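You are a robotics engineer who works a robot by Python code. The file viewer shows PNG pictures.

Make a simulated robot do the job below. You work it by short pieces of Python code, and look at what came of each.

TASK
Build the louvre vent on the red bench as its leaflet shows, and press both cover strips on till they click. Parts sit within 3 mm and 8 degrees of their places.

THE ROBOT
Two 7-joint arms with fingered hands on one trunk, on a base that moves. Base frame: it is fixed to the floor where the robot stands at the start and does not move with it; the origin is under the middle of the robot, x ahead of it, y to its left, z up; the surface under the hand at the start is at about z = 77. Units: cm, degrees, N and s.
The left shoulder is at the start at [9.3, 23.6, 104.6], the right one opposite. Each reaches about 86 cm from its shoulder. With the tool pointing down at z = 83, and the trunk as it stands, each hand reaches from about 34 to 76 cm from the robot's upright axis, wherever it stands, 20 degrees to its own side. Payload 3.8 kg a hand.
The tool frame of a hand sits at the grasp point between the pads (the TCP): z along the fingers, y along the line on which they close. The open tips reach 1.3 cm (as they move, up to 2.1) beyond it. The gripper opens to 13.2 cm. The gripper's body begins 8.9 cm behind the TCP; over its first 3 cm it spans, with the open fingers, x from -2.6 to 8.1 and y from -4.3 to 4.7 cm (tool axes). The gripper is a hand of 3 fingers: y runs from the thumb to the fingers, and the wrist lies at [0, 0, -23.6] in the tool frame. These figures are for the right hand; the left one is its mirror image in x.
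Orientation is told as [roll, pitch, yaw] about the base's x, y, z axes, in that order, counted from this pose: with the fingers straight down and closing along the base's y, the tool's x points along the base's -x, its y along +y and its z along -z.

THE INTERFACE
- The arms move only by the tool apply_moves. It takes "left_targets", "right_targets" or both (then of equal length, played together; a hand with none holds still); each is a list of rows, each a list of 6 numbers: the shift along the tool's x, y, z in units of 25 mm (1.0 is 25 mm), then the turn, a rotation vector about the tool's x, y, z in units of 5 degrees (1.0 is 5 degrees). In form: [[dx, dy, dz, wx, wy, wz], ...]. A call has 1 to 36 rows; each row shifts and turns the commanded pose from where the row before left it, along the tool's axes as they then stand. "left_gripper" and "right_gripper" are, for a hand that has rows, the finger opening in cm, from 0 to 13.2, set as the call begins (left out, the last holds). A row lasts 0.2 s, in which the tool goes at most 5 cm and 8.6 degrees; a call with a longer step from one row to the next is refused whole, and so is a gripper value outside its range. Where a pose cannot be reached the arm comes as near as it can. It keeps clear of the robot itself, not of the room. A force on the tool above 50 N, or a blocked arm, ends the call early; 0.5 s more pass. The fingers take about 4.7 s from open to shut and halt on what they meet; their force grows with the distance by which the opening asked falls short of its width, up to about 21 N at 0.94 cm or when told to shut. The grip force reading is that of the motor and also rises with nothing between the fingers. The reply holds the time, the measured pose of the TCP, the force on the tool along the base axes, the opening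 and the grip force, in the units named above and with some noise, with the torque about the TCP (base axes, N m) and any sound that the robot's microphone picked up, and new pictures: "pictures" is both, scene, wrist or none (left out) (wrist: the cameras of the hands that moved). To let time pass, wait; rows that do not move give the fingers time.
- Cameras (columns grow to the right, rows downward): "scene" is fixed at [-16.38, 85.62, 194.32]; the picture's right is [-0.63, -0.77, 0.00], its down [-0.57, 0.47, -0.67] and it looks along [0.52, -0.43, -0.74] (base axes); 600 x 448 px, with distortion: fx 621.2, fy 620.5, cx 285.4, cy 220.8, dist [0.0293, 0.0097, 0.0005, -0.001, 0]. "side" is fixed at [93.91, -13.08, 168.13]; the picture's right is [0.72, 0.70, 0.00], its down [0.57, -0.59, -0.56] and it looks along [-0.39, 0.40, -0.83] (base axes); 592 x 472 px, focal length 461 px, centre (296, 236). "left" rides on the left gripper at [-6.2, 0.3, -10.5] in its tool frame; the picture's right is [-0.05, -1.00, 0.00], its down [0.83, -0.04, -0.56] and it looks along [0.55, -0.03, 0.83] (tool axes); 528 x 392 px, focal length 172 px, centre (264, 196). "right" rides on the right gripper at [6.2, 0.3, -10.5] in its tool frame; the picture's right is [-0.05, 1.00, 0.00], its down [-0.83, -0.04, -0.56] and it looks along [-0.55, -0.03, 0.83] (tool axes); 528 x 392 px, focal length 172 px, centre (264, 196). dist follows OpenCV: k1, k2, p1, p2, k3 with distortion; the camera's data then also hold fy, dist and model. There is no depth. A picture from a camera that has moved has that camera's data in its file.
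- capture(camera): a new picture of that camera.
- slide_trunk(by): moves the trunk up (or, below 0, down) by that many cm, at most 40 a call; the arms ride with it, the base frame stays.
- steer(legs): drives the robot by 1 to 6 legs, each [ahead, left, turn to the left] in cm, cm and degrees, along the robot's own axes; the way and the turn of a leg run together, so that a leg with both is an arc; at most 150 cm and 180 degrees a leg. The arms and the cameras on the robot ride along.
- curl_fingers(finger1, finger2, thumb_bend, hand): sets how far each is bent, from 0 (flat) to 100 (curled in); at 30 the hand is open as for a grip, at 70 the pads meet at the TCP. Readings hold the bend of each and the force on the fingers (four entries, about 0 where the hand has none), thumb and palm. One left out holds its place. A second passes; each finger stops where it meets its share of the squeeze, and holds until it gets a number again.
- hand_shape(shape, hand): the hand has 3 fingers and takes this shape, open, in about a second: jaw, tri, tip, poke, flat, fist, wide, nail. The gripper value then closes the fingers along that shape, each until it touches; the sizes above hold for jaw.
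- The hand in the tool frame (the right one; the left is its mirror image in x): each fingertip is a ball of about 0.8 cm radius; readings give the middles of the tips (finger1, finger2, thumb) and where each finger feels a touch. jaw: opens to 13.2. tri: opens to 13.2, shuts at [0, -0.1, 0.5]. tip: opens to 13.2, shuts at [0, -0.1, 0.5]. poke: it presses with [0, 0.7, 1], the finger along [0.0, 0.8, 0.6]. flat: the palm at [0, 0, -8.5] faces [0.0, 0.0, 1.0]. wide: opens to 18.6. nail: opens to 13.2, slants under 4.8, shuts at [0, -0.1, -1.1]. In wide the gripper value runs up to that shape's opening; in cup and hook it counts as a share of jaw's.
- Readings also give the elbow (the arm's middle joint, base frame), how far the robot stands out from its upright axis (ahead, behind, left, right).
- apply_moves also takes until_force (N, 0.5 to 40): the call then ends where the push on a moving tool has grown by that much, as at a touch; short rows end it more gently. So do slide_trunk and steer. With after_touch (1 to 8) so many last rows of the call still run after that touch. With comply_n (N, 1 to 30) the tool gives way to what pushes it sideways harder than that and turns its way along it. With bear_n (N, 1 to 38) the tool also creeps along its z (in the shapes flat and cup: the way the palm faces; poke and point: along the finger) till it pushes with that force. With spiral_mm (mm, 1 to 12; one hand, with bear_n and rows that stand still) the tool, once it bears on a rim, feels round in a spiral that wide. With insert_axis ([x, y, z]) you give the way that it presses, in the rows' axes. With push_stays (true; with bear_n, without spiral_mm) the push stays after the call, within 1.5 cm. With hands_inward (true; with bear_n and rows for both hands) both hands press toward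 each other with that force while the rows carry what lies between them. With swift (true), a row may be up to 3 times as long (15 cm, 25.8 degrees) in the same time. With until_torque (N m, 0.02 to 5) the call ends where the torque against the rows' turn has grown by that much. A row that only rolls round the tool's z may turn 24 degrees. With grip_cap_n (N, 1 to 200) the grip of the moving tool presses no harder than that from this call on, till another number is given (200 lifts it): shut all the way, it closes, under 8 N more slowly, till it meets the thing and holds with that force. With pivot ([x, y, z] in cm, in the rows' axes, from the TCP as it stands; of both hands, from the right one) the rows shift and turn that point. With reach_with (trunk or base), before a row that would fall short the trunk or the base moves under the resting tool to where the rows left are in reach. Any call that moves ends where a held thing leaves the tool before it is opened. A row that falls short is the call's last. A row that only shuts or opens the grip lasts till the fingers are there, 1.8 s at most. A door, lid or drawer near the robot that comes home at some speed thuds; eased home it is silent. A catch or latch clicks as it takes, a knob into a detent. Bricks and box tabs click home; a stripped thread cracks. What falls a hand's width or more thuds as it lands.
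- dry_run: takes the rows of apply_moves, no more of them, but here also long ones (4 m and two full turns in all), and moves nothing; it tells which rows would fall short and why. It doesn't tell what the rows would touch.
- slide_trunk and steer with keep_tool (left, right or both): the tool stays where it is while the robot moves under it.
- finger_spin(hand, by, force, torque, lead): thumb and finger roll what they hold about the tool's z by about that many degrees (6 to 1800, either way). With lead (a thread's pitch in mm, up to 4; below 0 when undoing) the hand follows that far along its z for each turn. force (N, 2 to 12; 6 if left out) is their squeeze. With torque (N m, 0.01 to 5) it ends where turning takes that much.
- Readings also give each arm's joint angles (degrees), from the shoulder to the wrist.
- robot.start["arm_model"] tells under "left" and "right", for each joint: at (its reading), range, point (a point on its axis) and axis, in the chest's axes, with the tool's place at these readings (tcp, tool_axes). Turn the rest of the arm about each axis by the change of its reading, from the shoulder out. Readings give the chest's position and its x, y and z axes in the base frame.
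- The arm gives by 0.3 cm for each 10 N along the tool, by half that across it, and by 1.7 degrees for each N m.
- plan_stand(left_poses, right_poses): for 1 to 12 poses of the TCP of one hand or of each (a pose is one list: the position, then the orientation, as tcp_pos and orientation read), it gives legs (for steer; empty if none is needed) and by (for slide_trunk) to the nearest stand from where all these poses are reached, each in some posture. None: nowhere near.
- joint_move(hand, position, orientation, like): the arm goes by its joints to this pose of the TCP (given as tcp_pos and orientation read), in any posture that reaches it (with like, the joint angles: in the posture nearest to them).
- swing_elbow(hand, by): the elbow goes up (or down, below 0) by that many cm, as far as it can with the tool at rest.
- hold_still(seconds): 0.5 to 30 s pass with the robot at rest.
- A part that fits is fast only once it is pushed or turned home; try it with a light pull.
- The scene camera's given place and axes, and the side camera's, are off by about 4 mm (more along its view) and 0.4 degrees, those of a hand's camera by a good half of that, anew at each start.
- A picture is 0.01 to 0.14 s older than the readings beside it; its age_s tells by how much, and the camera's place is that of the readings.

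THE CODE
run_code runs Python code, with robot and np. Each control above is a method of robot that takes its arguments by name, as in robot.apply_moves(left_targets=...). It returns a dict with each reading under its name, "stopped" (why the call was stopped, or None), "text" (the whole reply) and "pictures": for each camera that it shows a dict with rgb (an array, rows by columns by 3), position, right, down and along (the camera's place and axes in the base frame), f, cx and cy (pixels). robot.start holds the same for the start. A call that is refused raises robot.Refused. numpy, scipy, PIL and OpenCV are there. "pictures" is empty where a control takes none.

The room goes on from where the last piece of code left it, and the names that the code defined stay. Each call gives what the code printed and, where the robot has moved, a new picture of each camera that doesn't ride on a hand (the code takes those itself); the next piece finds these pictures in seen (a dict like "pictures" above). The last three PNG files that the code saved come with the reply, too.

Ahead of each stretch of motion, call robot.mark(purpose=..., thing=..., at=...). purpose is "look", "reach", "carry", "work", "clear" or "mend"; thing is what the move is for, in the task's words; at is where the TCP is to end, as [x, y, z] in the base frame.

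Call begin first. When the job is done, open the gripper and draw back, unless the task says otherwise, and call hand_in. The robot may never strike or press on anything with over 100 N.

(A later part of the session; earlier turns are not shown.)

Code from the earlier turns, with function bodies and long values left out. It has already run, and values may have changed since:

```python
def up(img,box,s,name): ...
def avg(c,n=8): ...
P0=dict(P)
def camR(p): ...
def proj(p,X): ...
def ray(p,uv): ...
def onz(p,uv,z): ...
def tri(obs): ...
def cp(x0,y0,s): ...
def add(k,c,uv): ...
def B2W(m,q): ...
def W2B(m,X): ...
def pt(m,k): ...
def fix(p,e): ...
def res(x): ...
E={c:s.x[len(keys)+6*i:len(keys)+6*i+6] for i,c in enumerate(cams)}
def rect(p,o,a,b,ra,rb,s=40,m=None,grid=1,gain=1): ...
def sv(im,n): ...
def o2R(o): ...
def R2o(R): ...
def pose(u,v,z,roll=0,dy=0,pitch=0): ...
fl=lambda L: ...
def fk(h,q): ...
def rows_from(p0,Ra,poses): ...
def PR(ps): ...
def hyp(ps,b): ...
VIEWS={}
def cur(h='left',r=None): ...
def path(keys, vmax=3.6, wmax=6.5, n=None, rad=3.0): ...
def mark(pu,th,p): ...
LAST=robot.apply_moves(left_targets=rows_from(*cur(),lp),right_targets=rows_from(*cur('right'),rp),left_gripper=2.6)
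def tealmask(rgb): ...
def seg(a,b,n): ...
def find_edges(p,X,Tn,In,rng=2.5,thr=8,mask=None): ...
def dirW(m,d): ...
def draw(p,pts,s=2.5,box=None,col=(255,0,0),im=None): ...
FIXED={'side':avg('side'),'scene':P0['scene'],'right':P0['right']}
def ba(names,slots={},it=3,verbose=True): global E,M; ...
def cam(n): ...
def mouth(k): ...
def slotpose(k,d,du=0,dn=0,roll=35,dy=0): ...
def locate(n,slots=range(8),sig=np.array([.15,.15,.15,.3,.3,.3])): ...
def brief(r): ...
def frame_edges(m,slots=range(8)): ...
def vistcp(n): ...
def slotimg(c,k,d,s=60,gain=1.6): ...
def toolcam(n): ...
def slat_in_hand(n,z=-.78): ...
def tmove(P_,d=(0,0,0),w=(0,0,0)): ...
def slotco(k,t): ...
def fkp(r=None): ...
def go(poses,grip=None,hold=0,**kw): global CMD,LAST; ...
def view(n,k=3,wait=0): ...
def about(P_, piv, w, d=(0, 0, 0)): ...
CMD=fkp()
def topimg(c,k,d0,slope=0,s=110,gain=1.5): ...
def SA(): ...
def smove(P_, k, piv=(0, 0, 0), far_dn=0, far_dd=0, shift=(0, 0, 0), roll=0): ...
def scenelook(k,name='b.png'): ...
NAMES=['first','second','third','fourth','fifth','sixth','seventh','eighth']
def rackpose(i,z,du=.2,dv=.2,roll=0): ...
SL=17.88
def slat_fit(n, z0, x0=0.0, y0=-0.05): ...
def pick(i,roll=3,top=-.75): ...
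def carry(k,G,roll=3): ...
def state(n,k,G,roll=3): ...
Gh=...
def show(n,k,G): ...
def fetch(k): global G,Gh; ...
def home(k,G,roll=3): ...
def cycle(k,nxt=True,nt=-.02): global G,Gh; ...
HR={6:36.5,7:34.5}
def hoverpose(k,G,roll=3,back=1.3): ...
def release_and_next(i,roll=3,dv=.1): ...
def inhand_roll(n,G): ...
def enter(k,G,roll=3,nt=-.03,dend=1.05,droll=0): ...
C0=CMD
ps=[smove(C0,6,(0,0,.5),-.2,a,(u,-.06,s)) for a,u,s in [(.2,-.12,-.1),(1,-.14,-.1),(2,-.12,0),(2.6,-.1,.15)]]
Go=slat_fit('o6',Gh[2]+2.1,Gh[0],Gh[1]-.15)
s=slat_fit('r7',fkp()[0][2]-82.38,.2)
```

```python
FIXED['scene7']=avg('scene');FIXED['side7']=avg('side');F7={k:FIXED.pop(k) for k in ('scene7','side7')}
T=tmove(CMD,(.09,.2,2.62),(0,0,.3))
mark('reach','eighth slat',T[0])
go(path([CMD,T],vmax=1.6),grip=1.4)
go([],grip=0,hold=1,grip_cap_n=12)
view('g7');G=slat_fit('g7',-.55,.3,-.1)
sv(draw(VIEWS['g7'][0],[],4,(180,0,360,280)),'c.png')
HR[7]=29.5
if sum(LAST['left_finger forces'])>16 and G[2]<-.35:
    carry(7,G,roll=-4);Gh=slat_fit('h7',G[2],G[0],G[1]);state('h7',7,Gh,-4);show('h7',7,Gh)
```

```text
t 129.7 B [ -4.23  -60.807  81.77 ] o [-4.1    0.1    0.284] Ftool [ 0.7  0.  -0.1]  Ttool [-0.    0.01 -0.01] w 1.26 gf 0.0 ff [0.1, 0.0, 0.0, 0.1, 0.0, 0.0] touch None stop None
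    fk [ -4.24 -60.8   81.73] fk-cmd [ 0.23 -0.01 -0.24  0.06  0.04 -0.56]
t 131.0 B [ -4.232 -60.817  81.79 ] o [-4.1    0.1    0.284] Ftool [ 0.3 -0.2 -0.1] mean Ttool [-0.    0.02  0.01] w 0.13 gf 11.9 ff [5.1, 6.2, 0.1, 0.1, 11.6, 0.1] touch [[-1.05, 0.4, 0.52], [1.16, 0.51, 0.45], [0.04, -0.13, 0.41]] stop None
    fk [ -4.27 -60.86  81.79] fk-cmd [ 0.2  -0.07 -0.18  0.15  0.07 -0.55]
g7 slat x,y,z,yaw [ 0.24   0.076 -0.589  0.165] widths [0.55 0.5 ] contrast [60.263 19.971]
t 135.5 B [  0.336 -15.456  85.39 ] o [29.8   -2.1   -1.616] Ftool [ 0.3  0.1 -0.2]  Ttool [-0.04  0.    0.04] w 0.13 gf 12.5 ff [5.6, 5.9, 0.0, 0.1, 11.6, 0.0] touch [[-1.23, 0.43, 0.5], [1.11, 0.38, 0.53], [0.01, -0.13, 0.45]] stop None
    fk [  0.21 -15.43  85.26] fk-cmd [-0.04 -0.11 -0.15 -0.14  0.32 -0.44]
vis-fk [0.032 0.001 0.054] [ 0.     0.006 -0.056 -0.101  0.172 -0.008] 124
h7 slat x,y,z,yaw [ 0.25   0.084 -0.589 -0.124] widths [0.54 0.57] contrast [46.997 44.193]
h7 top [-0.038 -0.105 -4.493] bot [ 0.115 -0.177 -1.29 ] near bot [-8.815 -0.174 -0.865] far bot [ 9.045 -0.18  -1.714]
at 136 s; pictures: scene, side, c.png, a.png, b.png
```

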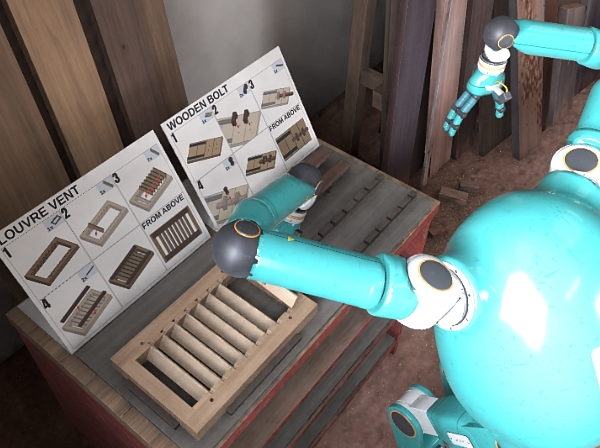

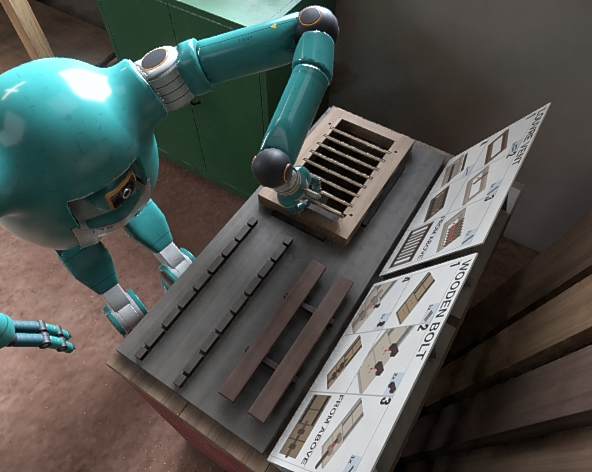

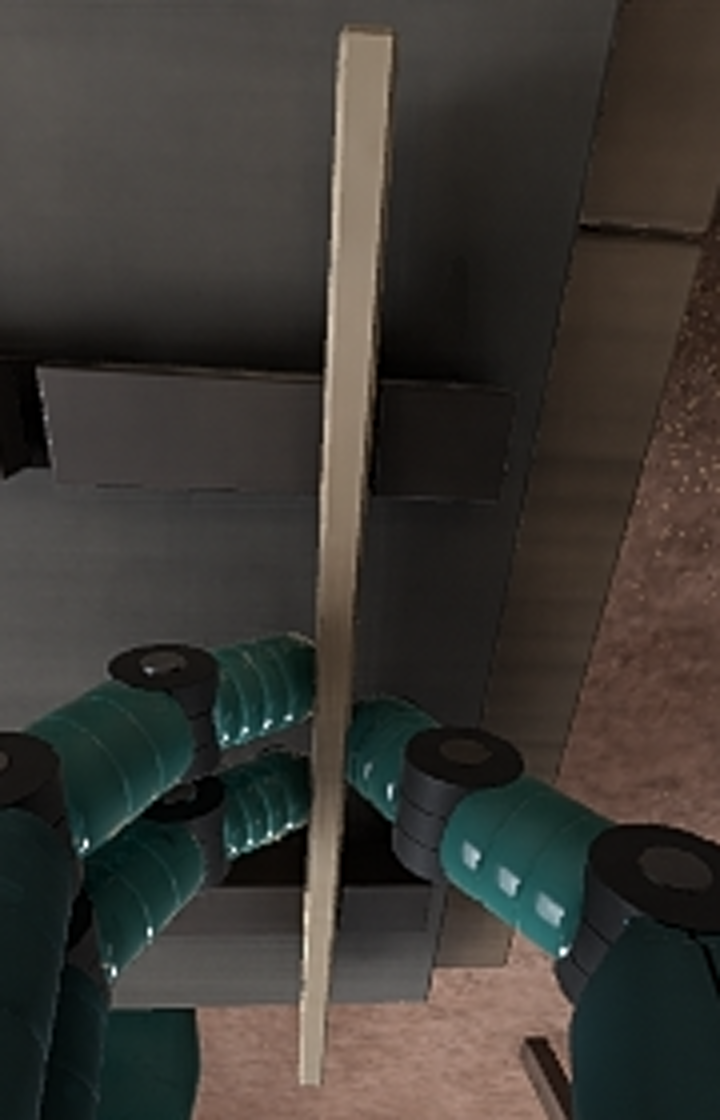

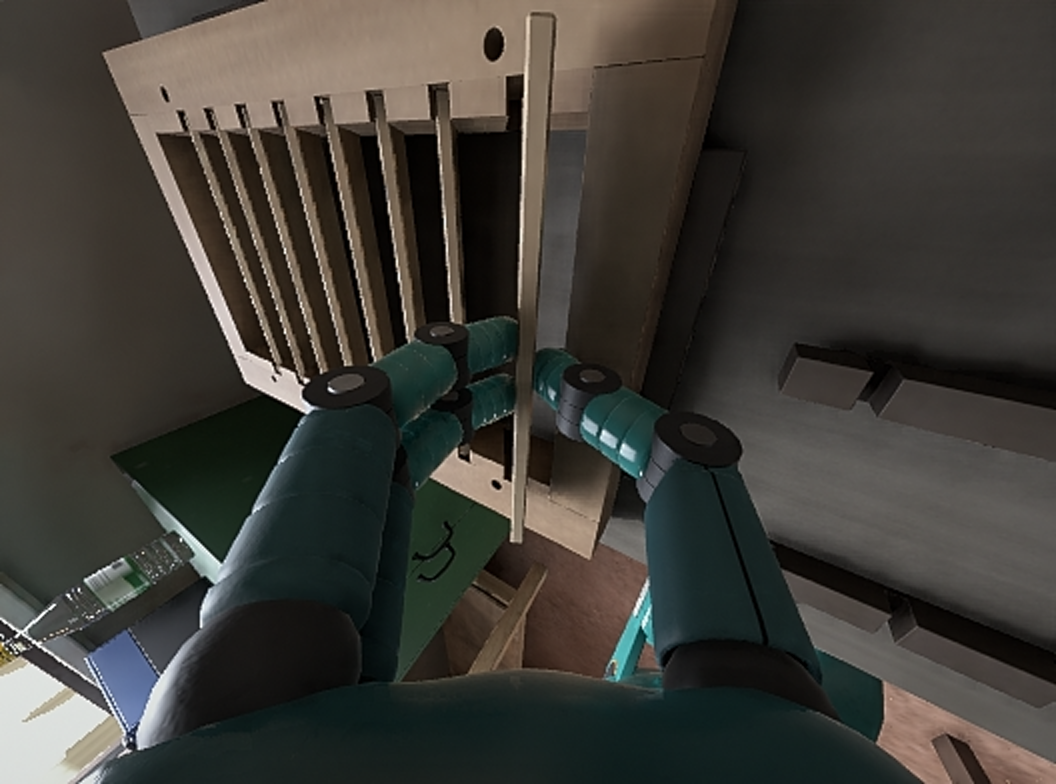

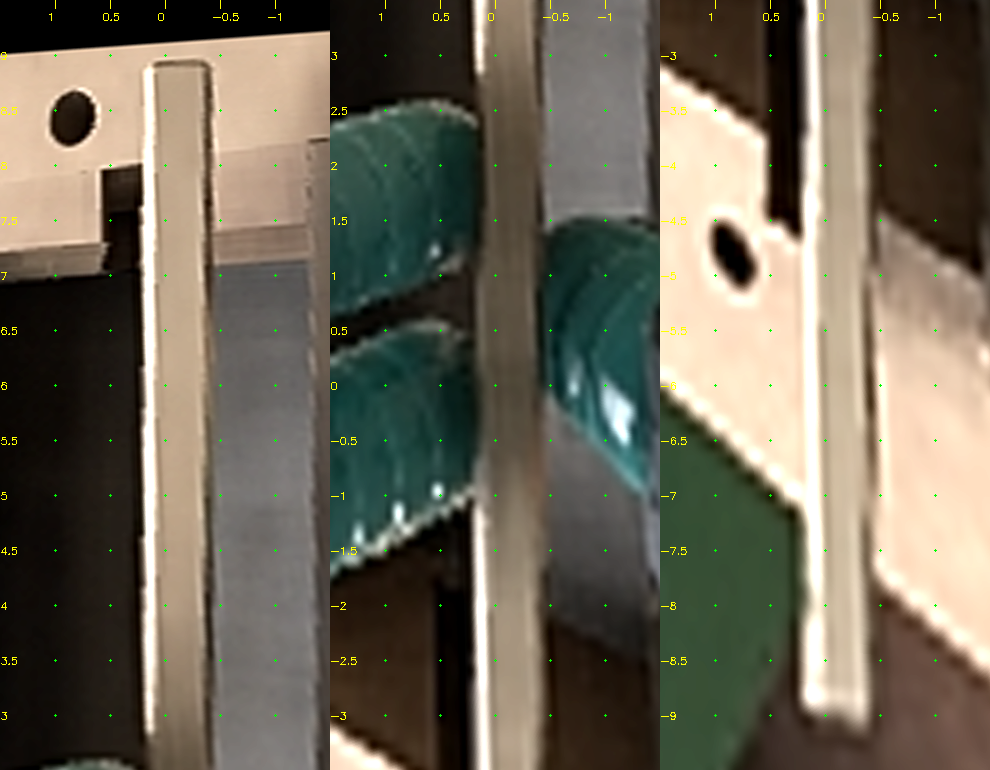

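```python
def enter(k,G,roll=3,nt=-.03,dend=1.05,droll=0):
    top,bot,x=state(f'h{k}',k,G,roll);nb=bot+x*SL/2
    off=slotco(k,CMD[0])-slotco(k,vistcp(f'h{k}')[0])
    yaw=np.degrees(x[1]);pit=np.degrees(np.arcsin(x[2]));dn=nt-nb[1];du=-8.99-nb[0];du0=-8.8-nb[0];C0=CMD
    st=[(0,du0,nb[2]+.2),(0,du0,-.2),(0,du0,.2),(0,du0+(du-du0)*.4,.5),(.05,du,.6),(.3,du,.66),(.6,du,.72),(.9,du,.8),(1.05,du+.02,1.0),(1.05,du+.03,dend)]
    ps=[smove(C0,k,nb+off,yaw,pit*f,(u,dn,d-nb[2]),droll) for f,u,d in st]
    mark('carry',NAMES[k]+' slat',ps[-1][0]);go(ps)
    view(f'e{k}');locate(f'e{k}',range(k+1,8));G2=slat_fit(f'e{k}',G[2],G[0],G[1]);state(f'e{k}',k,G,roll);return G2
G2=enter(7,Gh,roll=.3,nt=-.05,dend=1.22,droll=1.5)
show('e7',7,Gh);scenelook(7,'c.png')
```

```text
h7 top [-0.038 -0.105 -4.493] bot [ 0.113 -0.416 -1.312] near bot [-8.817 -0.413 -0.887] far bot [ 9.043 -0.419 -1.736]
t 137.8 B [  0.27  -13.626  83.43 ] o [31.2    0.1   -0.116] Ftool [-0.6 -0.3  0.1]  Ttool [-0.03 -0.03 -0.  ] w 0.13 gf 11.8 ff [5.5, 6.1, 0.1, 0.0, 11.8, 0.1] touch [[-1.21, 0.42, 0.54], [1.09, 0.39, 0.44], [0.06, -0.17, 0.38]] stop None
    fk [  0.19 -13.68  83.33] fk-cmd [-0.06 -0.07 -0.15 -0.17  0.14 -0.16]
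e7 slat x,y,z,yaw [ 0.276  0.086 -0.693 -0.082] widths [0.54 0.55] contrast [53.767 36.938]
e7 top [ 0.014  0.248 -1.937] bot [0.016 0.02  1.255] near bot [-8.924  0.045  1.261] far bot [ 8.956 -0.004  1.249]
at 138 s; pictures: scene, side, a.png, b.png, c.png
```

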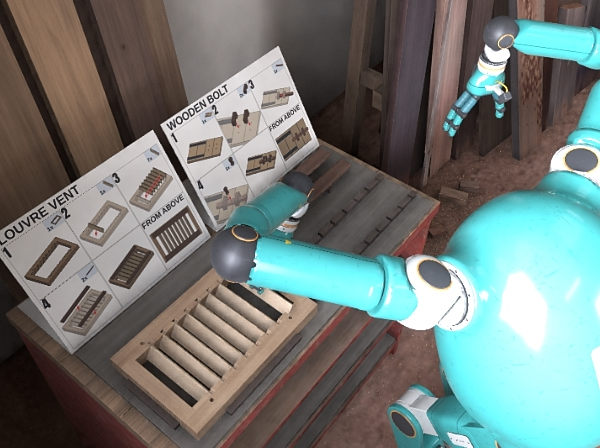

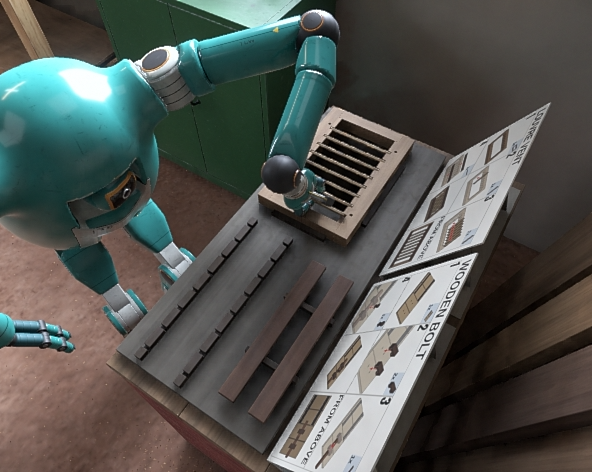

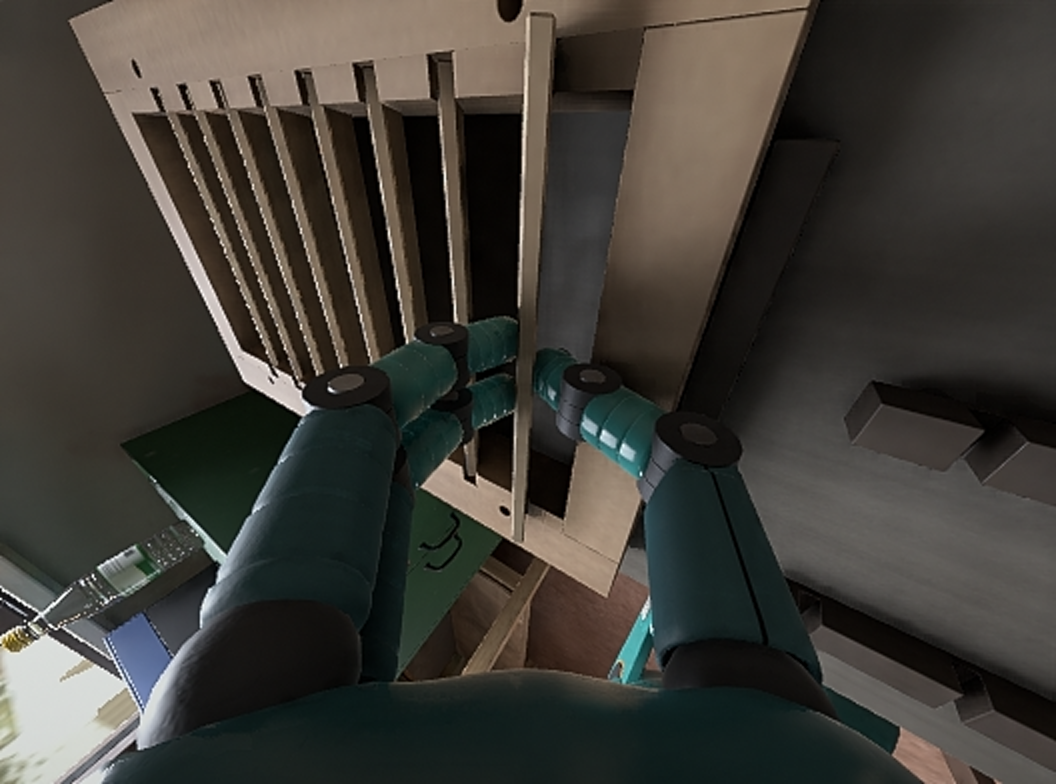

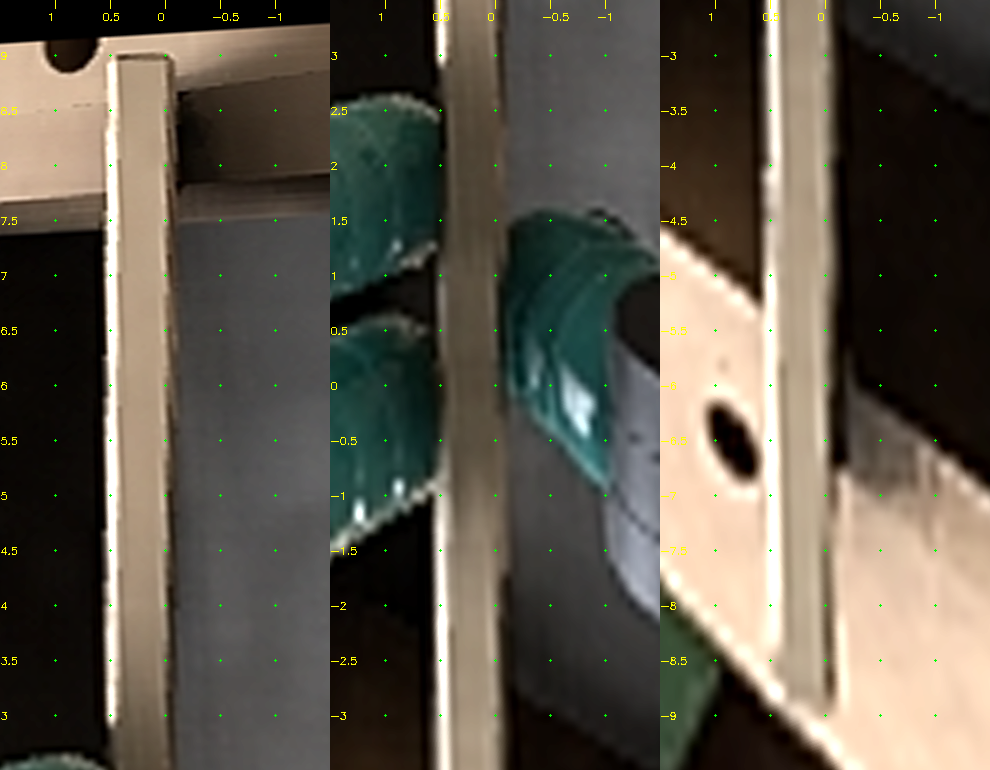

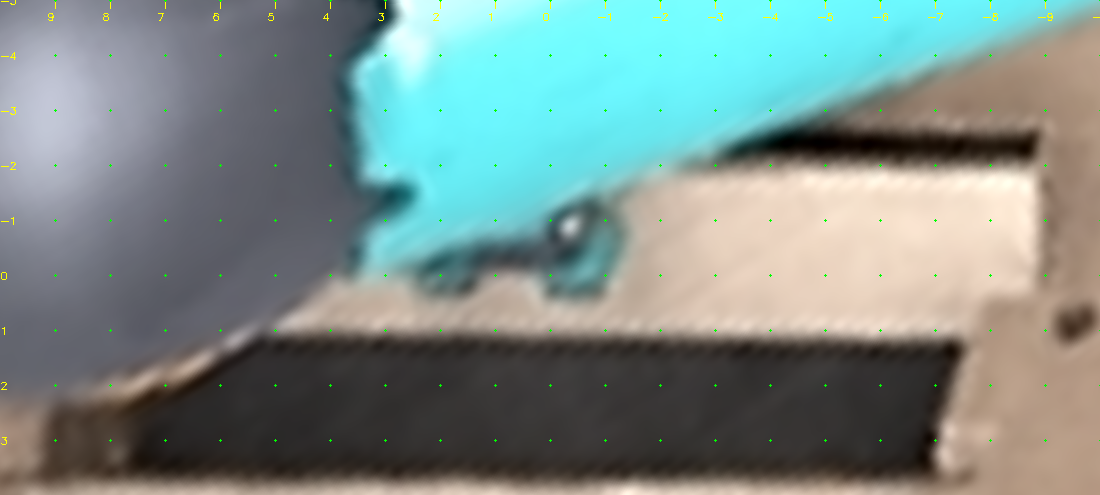

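```python
mark('clear','eighth slat',CMD[0])
go([],grip=1.2,hold=1)
view('o7');locate('o7',range(8,8));sv(draw(cam('o7'),[],2),'a.png');sv(topimg(cam('o7'),7,.45),'b.png');scenelook(7,'c.png')
```

```text
t 139.3 B [  0.3  -13.53  83.63] o [31.2    0.    -0.116] Ftool [ 0.1  2.2 -0.3] mean Ttool [ 0.03 -0.03 -0.  ] w 1.06 gf 0.1 ff [0.1, 0.1, 0.1, 0.0, 4.9, 0.0] touch [None, None, [-0.04, -2.26, 0.14]] stop None
    fk [  0.23 -13.61  83.46] fk-cmd [-0.02  0.   -0.02 -0.11  0.06 -0.28]
at 139 s; pictures: scene, side, a.png, b.png, c.png
```

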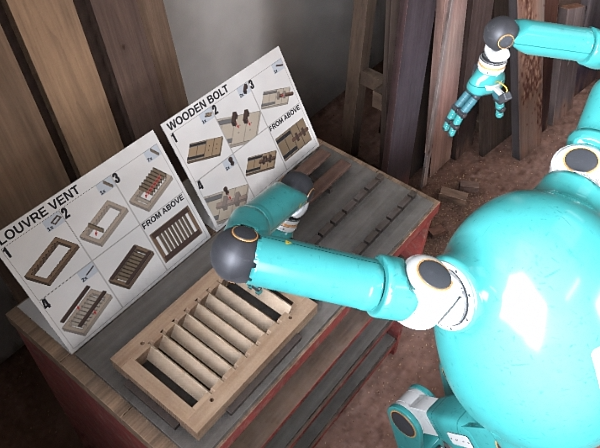

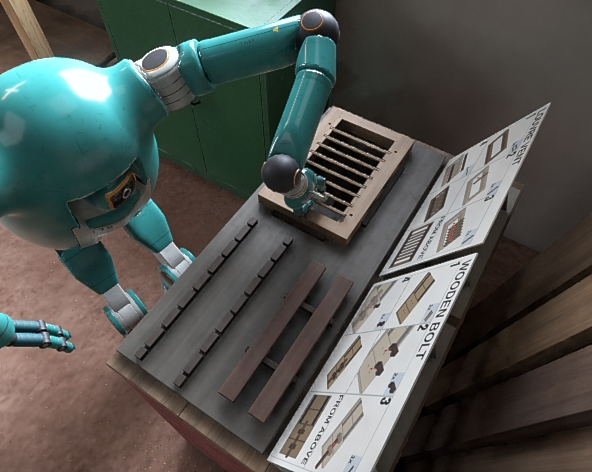

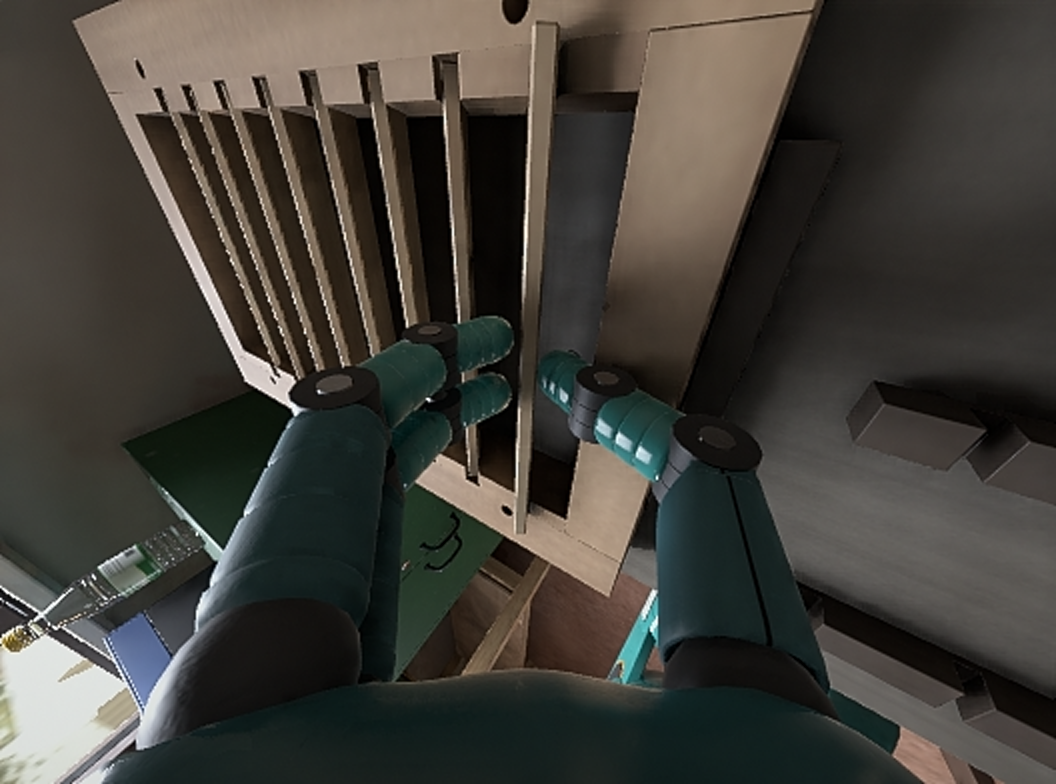

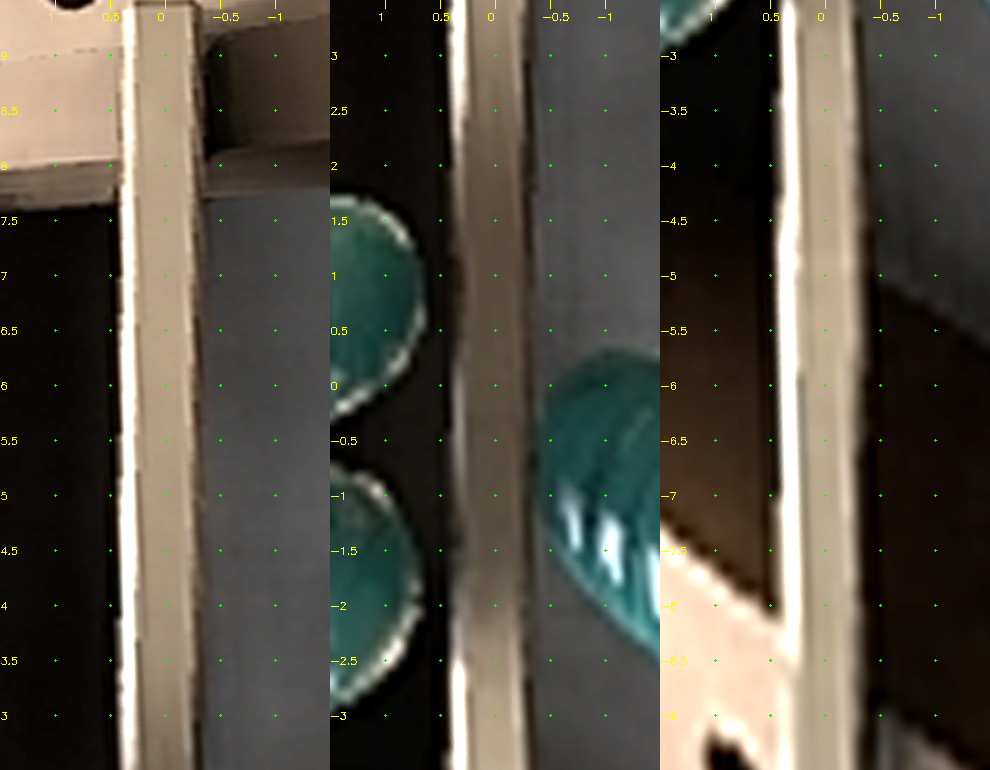

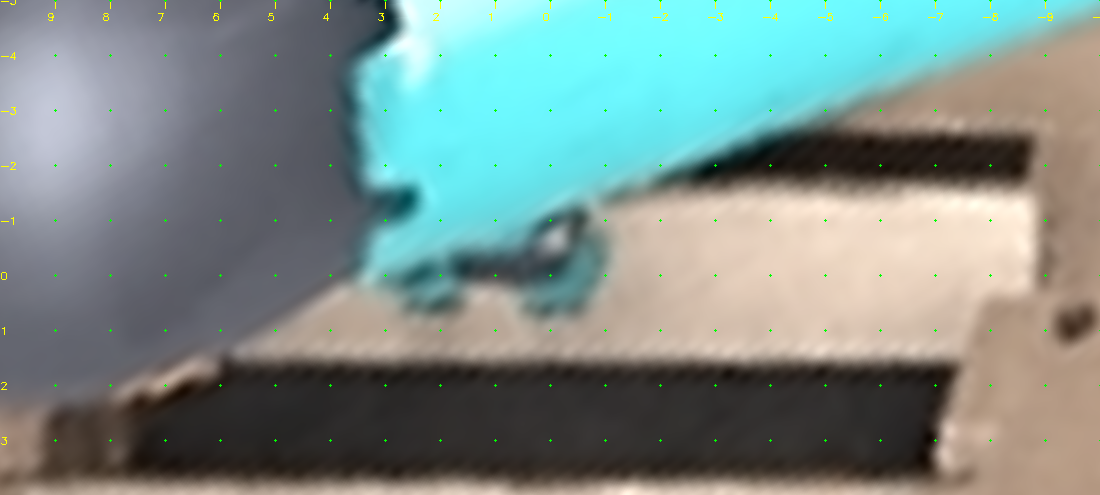

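```python
C0=CMD
ps=[smove(C0,7,shift=(0,n,d)) for n,d in [(0,-.35),(-.1,-.9),(-.25,-1.8),(-.3,-3),(-.3,-4)]]
mark('clear','eighth slat',ps[-1][0])
go(ps,grip=2.2)
view('o7');locate('o7',range(8,8));sv(draw(cam('o7'),[],2),'a.png');sv(topimg(cam('o7'),7,.45),'b.png');scenelook(7,'c.png')
```

```text
t 140.8 B [  0.343 -16.274  86.53 ] o [31.1    0.    -0.116] Ftool [-0.4 -0.2  1.4]  Ttool [ 0.    0.01 -0.01] w 2.12 gf 0.0 ff [0.0, 0.1, 0.1, 0.1, 0.0, 0.0] touch None stop None
    fk [  0.2  -16.23  86.36] fk-cmd [-0.04 -0.08 -0.22 -0.1   0.16 -0.2 ]
at 141 s; pictures: scene, side, a.png, b.png, c.png
```

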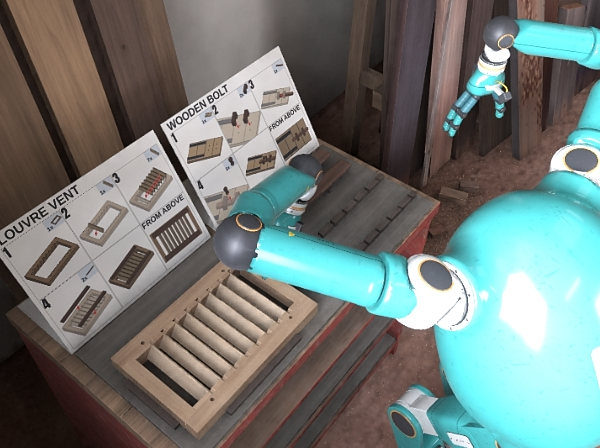

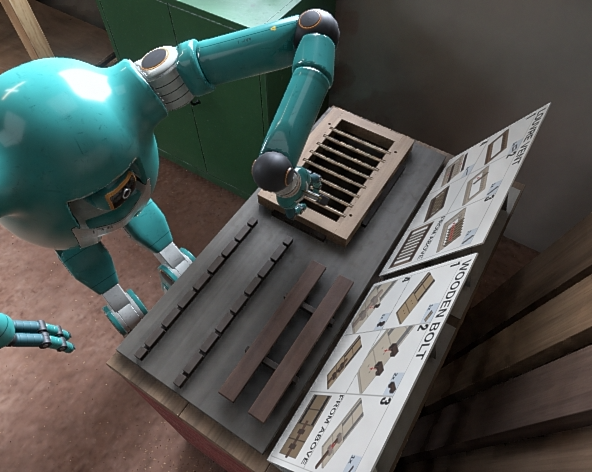

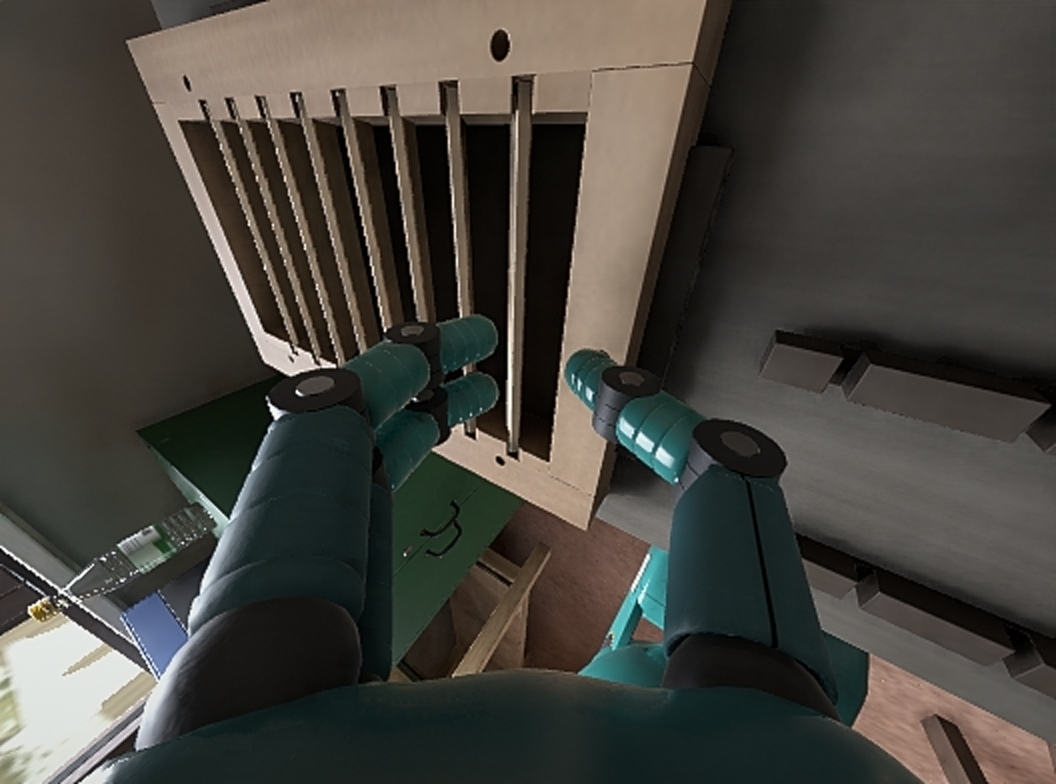

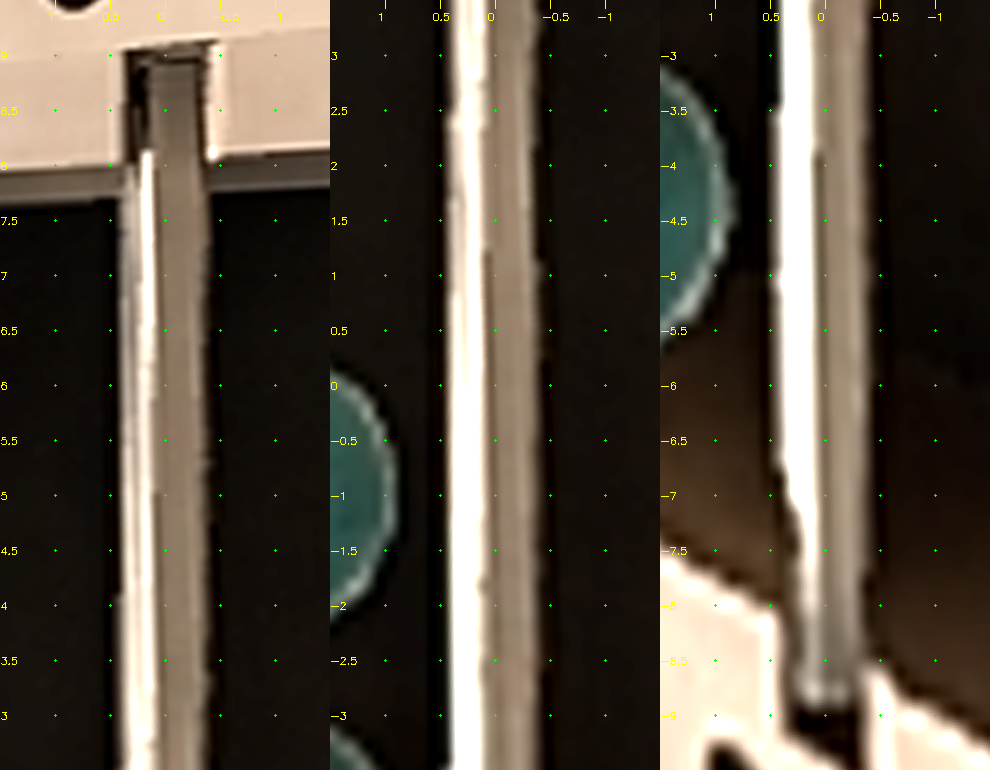

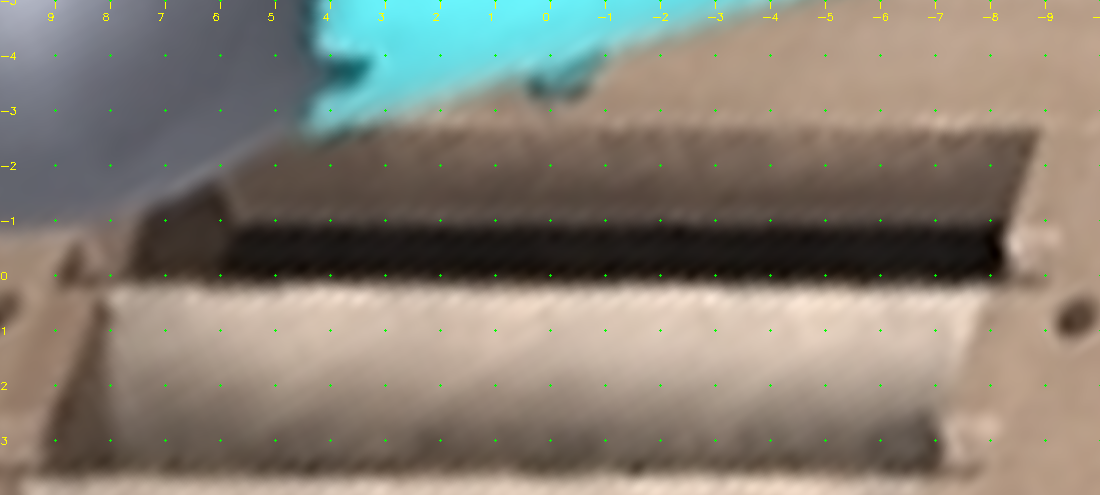

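```python
Qd=fix(avg('side'),E['side']);Qs=fix(avg('scene'),E['scene']);Qr=fix(P0['right'],E['right']);Q7=fix(F7['scene7'],E['scene'])
pr_=avg('right');Qr2=fix(pr_,E['right'])
sv(np.vstack([rect(c,[0,0,81.15],[0,1,0],[1,0,0],(-24,-63),(20,7),32,gain=2) for c in [Qd,cam('v1'),Qr]]),'a.png')
sv(np.vstack([rect(c,[u,0,0],[0,1,0],[0,0,1],(-24,-63),(83,78),35,gain=2.8) for c,u in [(Q7,8.25),(Qs,8.25),(Qr,8.25),(Qr2,8.25),(Qd,18.6)]]),'b.png')
sv(draw(pr_,[],2),'c.png')
```

```text
at 141 s; pictures: a.png, b.png, c.png
```

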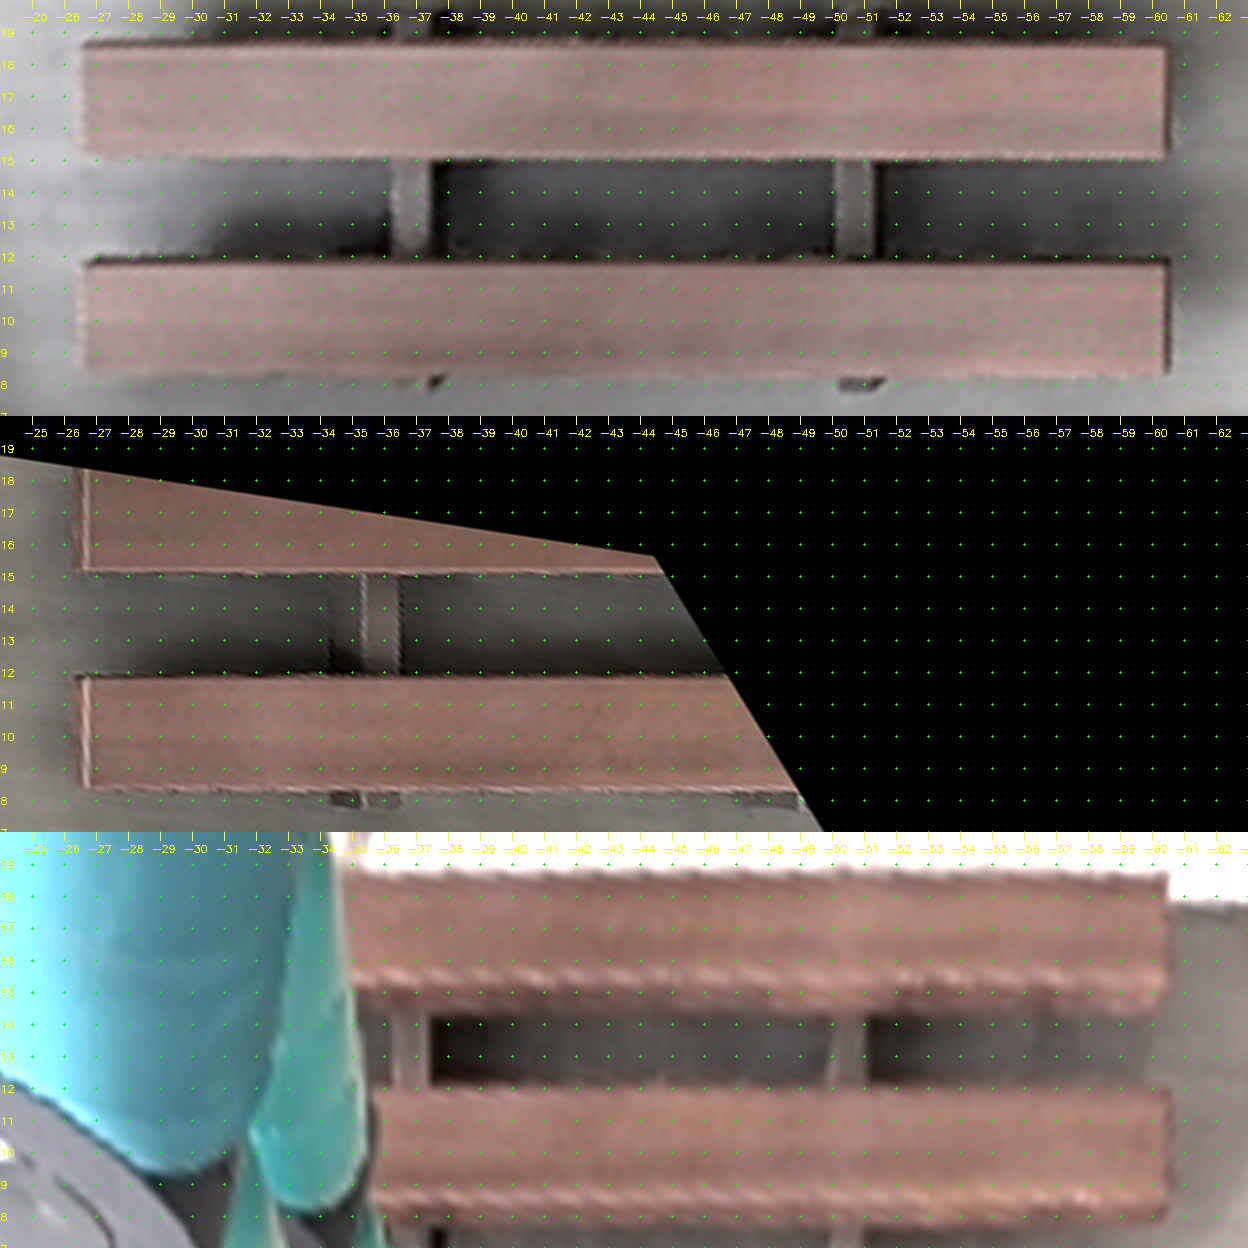

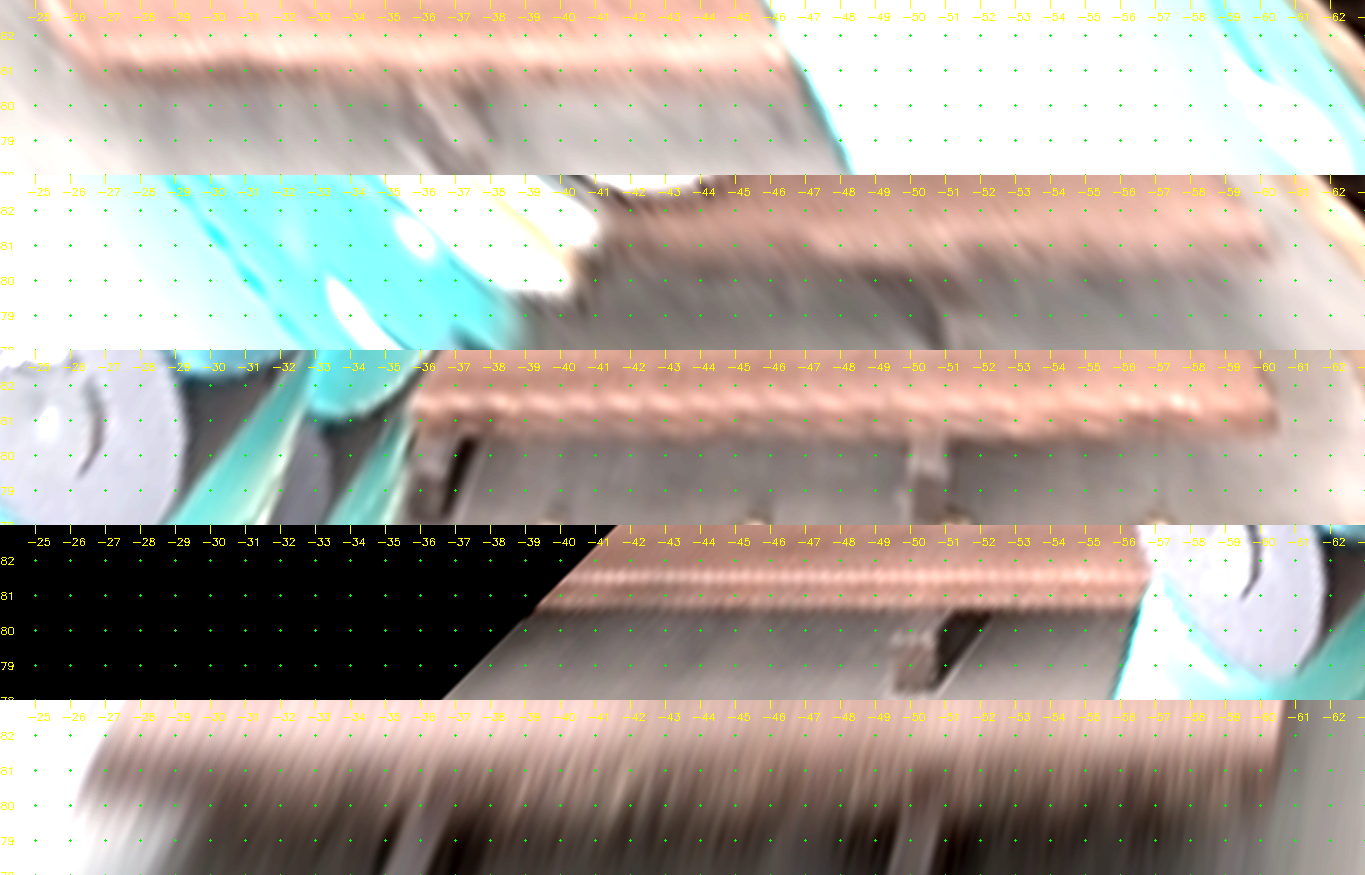

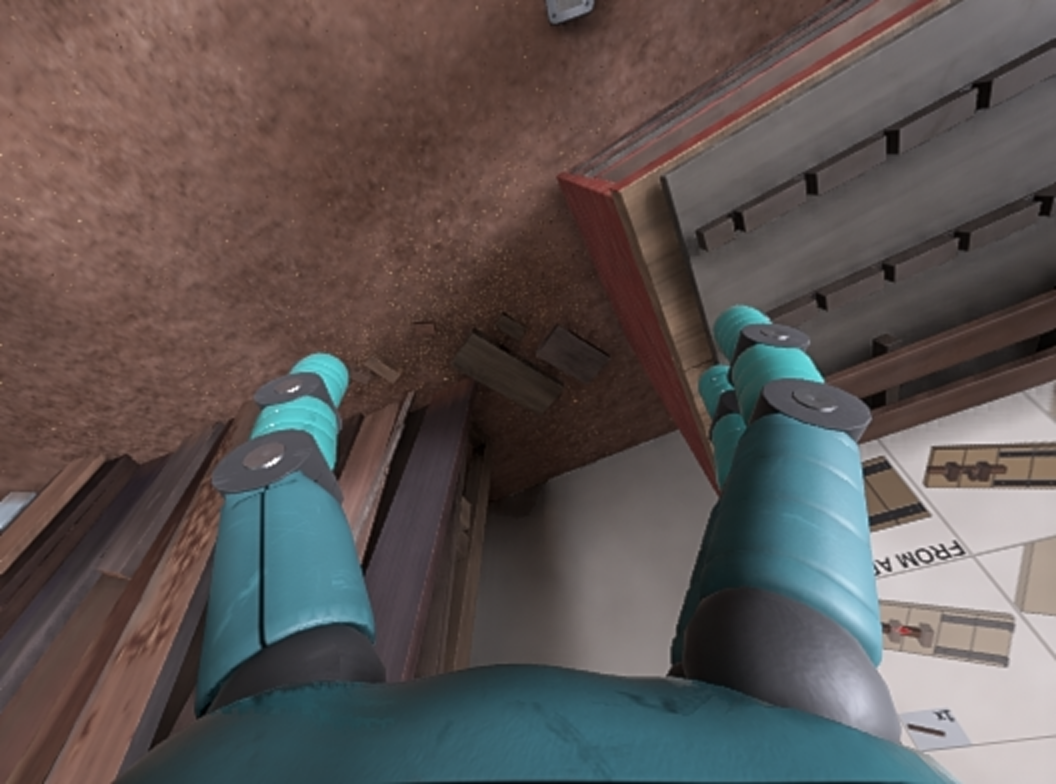

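```python
SU=[10.1,16.9];SVC=-43.52;SZ=81.25
T=PR(pose(SU[0],SVC+.1,84.3,0,90))
ps=path([CMD,PR(pose(2,-21,89.5,24,18)),PR(pose(SU[0],SVC+1,88.5,0,88)),T],wmax=7.5)
tx=robot.dry_run(left_targets=rows_from(*CMD,ps+[PR(pose(SU[0],SVC,81.3,0,90)),PR(pose(SU[0],SVC,87,0,90)),PR(pose(-9.8,0,87,0,90)),PR(pose(-9.8,0,83,0,90)),PR(pose(-9.8,-12,84,0,90)),PR(pose(-9.8,12,84,0,90))]))['text'];print(len(ps),tx)
mark('reach','first cover strip',T[0])
go(ps,grip=5.1)
view('sA');sv(draw(fix(VIEWS['sA'][0],E['left']),[],2.5),'a.png');print(LAST['left_fingertips'],LAST['left_joint angles'])
sv(rect(fix(VIEWS['sA'][0],E['left']),[0,0,SZ],[0,1,0],[1,0,0],(-30,-63),(20,5),40,gain=2),'b.png')
```

```text
16 every row is in reach
left fingertips at the last pose, as now bent (base frame): [[32.5, 62.2, 83.4], [33.0, 59.8, 83.3], [36.7, 61.8, 83.4]]
t 144.5 B [ 10.197 -43.397  84.13 ] o [-0.1    0.1   90.384] Ftool [-0.3 -0.4  1.2]  Ttool [-0.02 -0.    0.05] w 5.06 gf 0.1 ff [0.0, 0.0, 0.1, 0.1, 0.1, 0.0] touch None stop None
    fk [ 10.22 -43.32  84.27] fk-cmd [ 0.12  0.1  -0.03  0.1  -0.02 -0.37]
[[-1.12, 3.34, 0.42], [1.19, 3.34, 0.41], [0.08, -3.45, 0.33]] [130.9, 46.9, -100.0, 82.4, -70.6, 75.1, 70.5]
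at 145 s; pictures: scene, side, a.png, b.png
```

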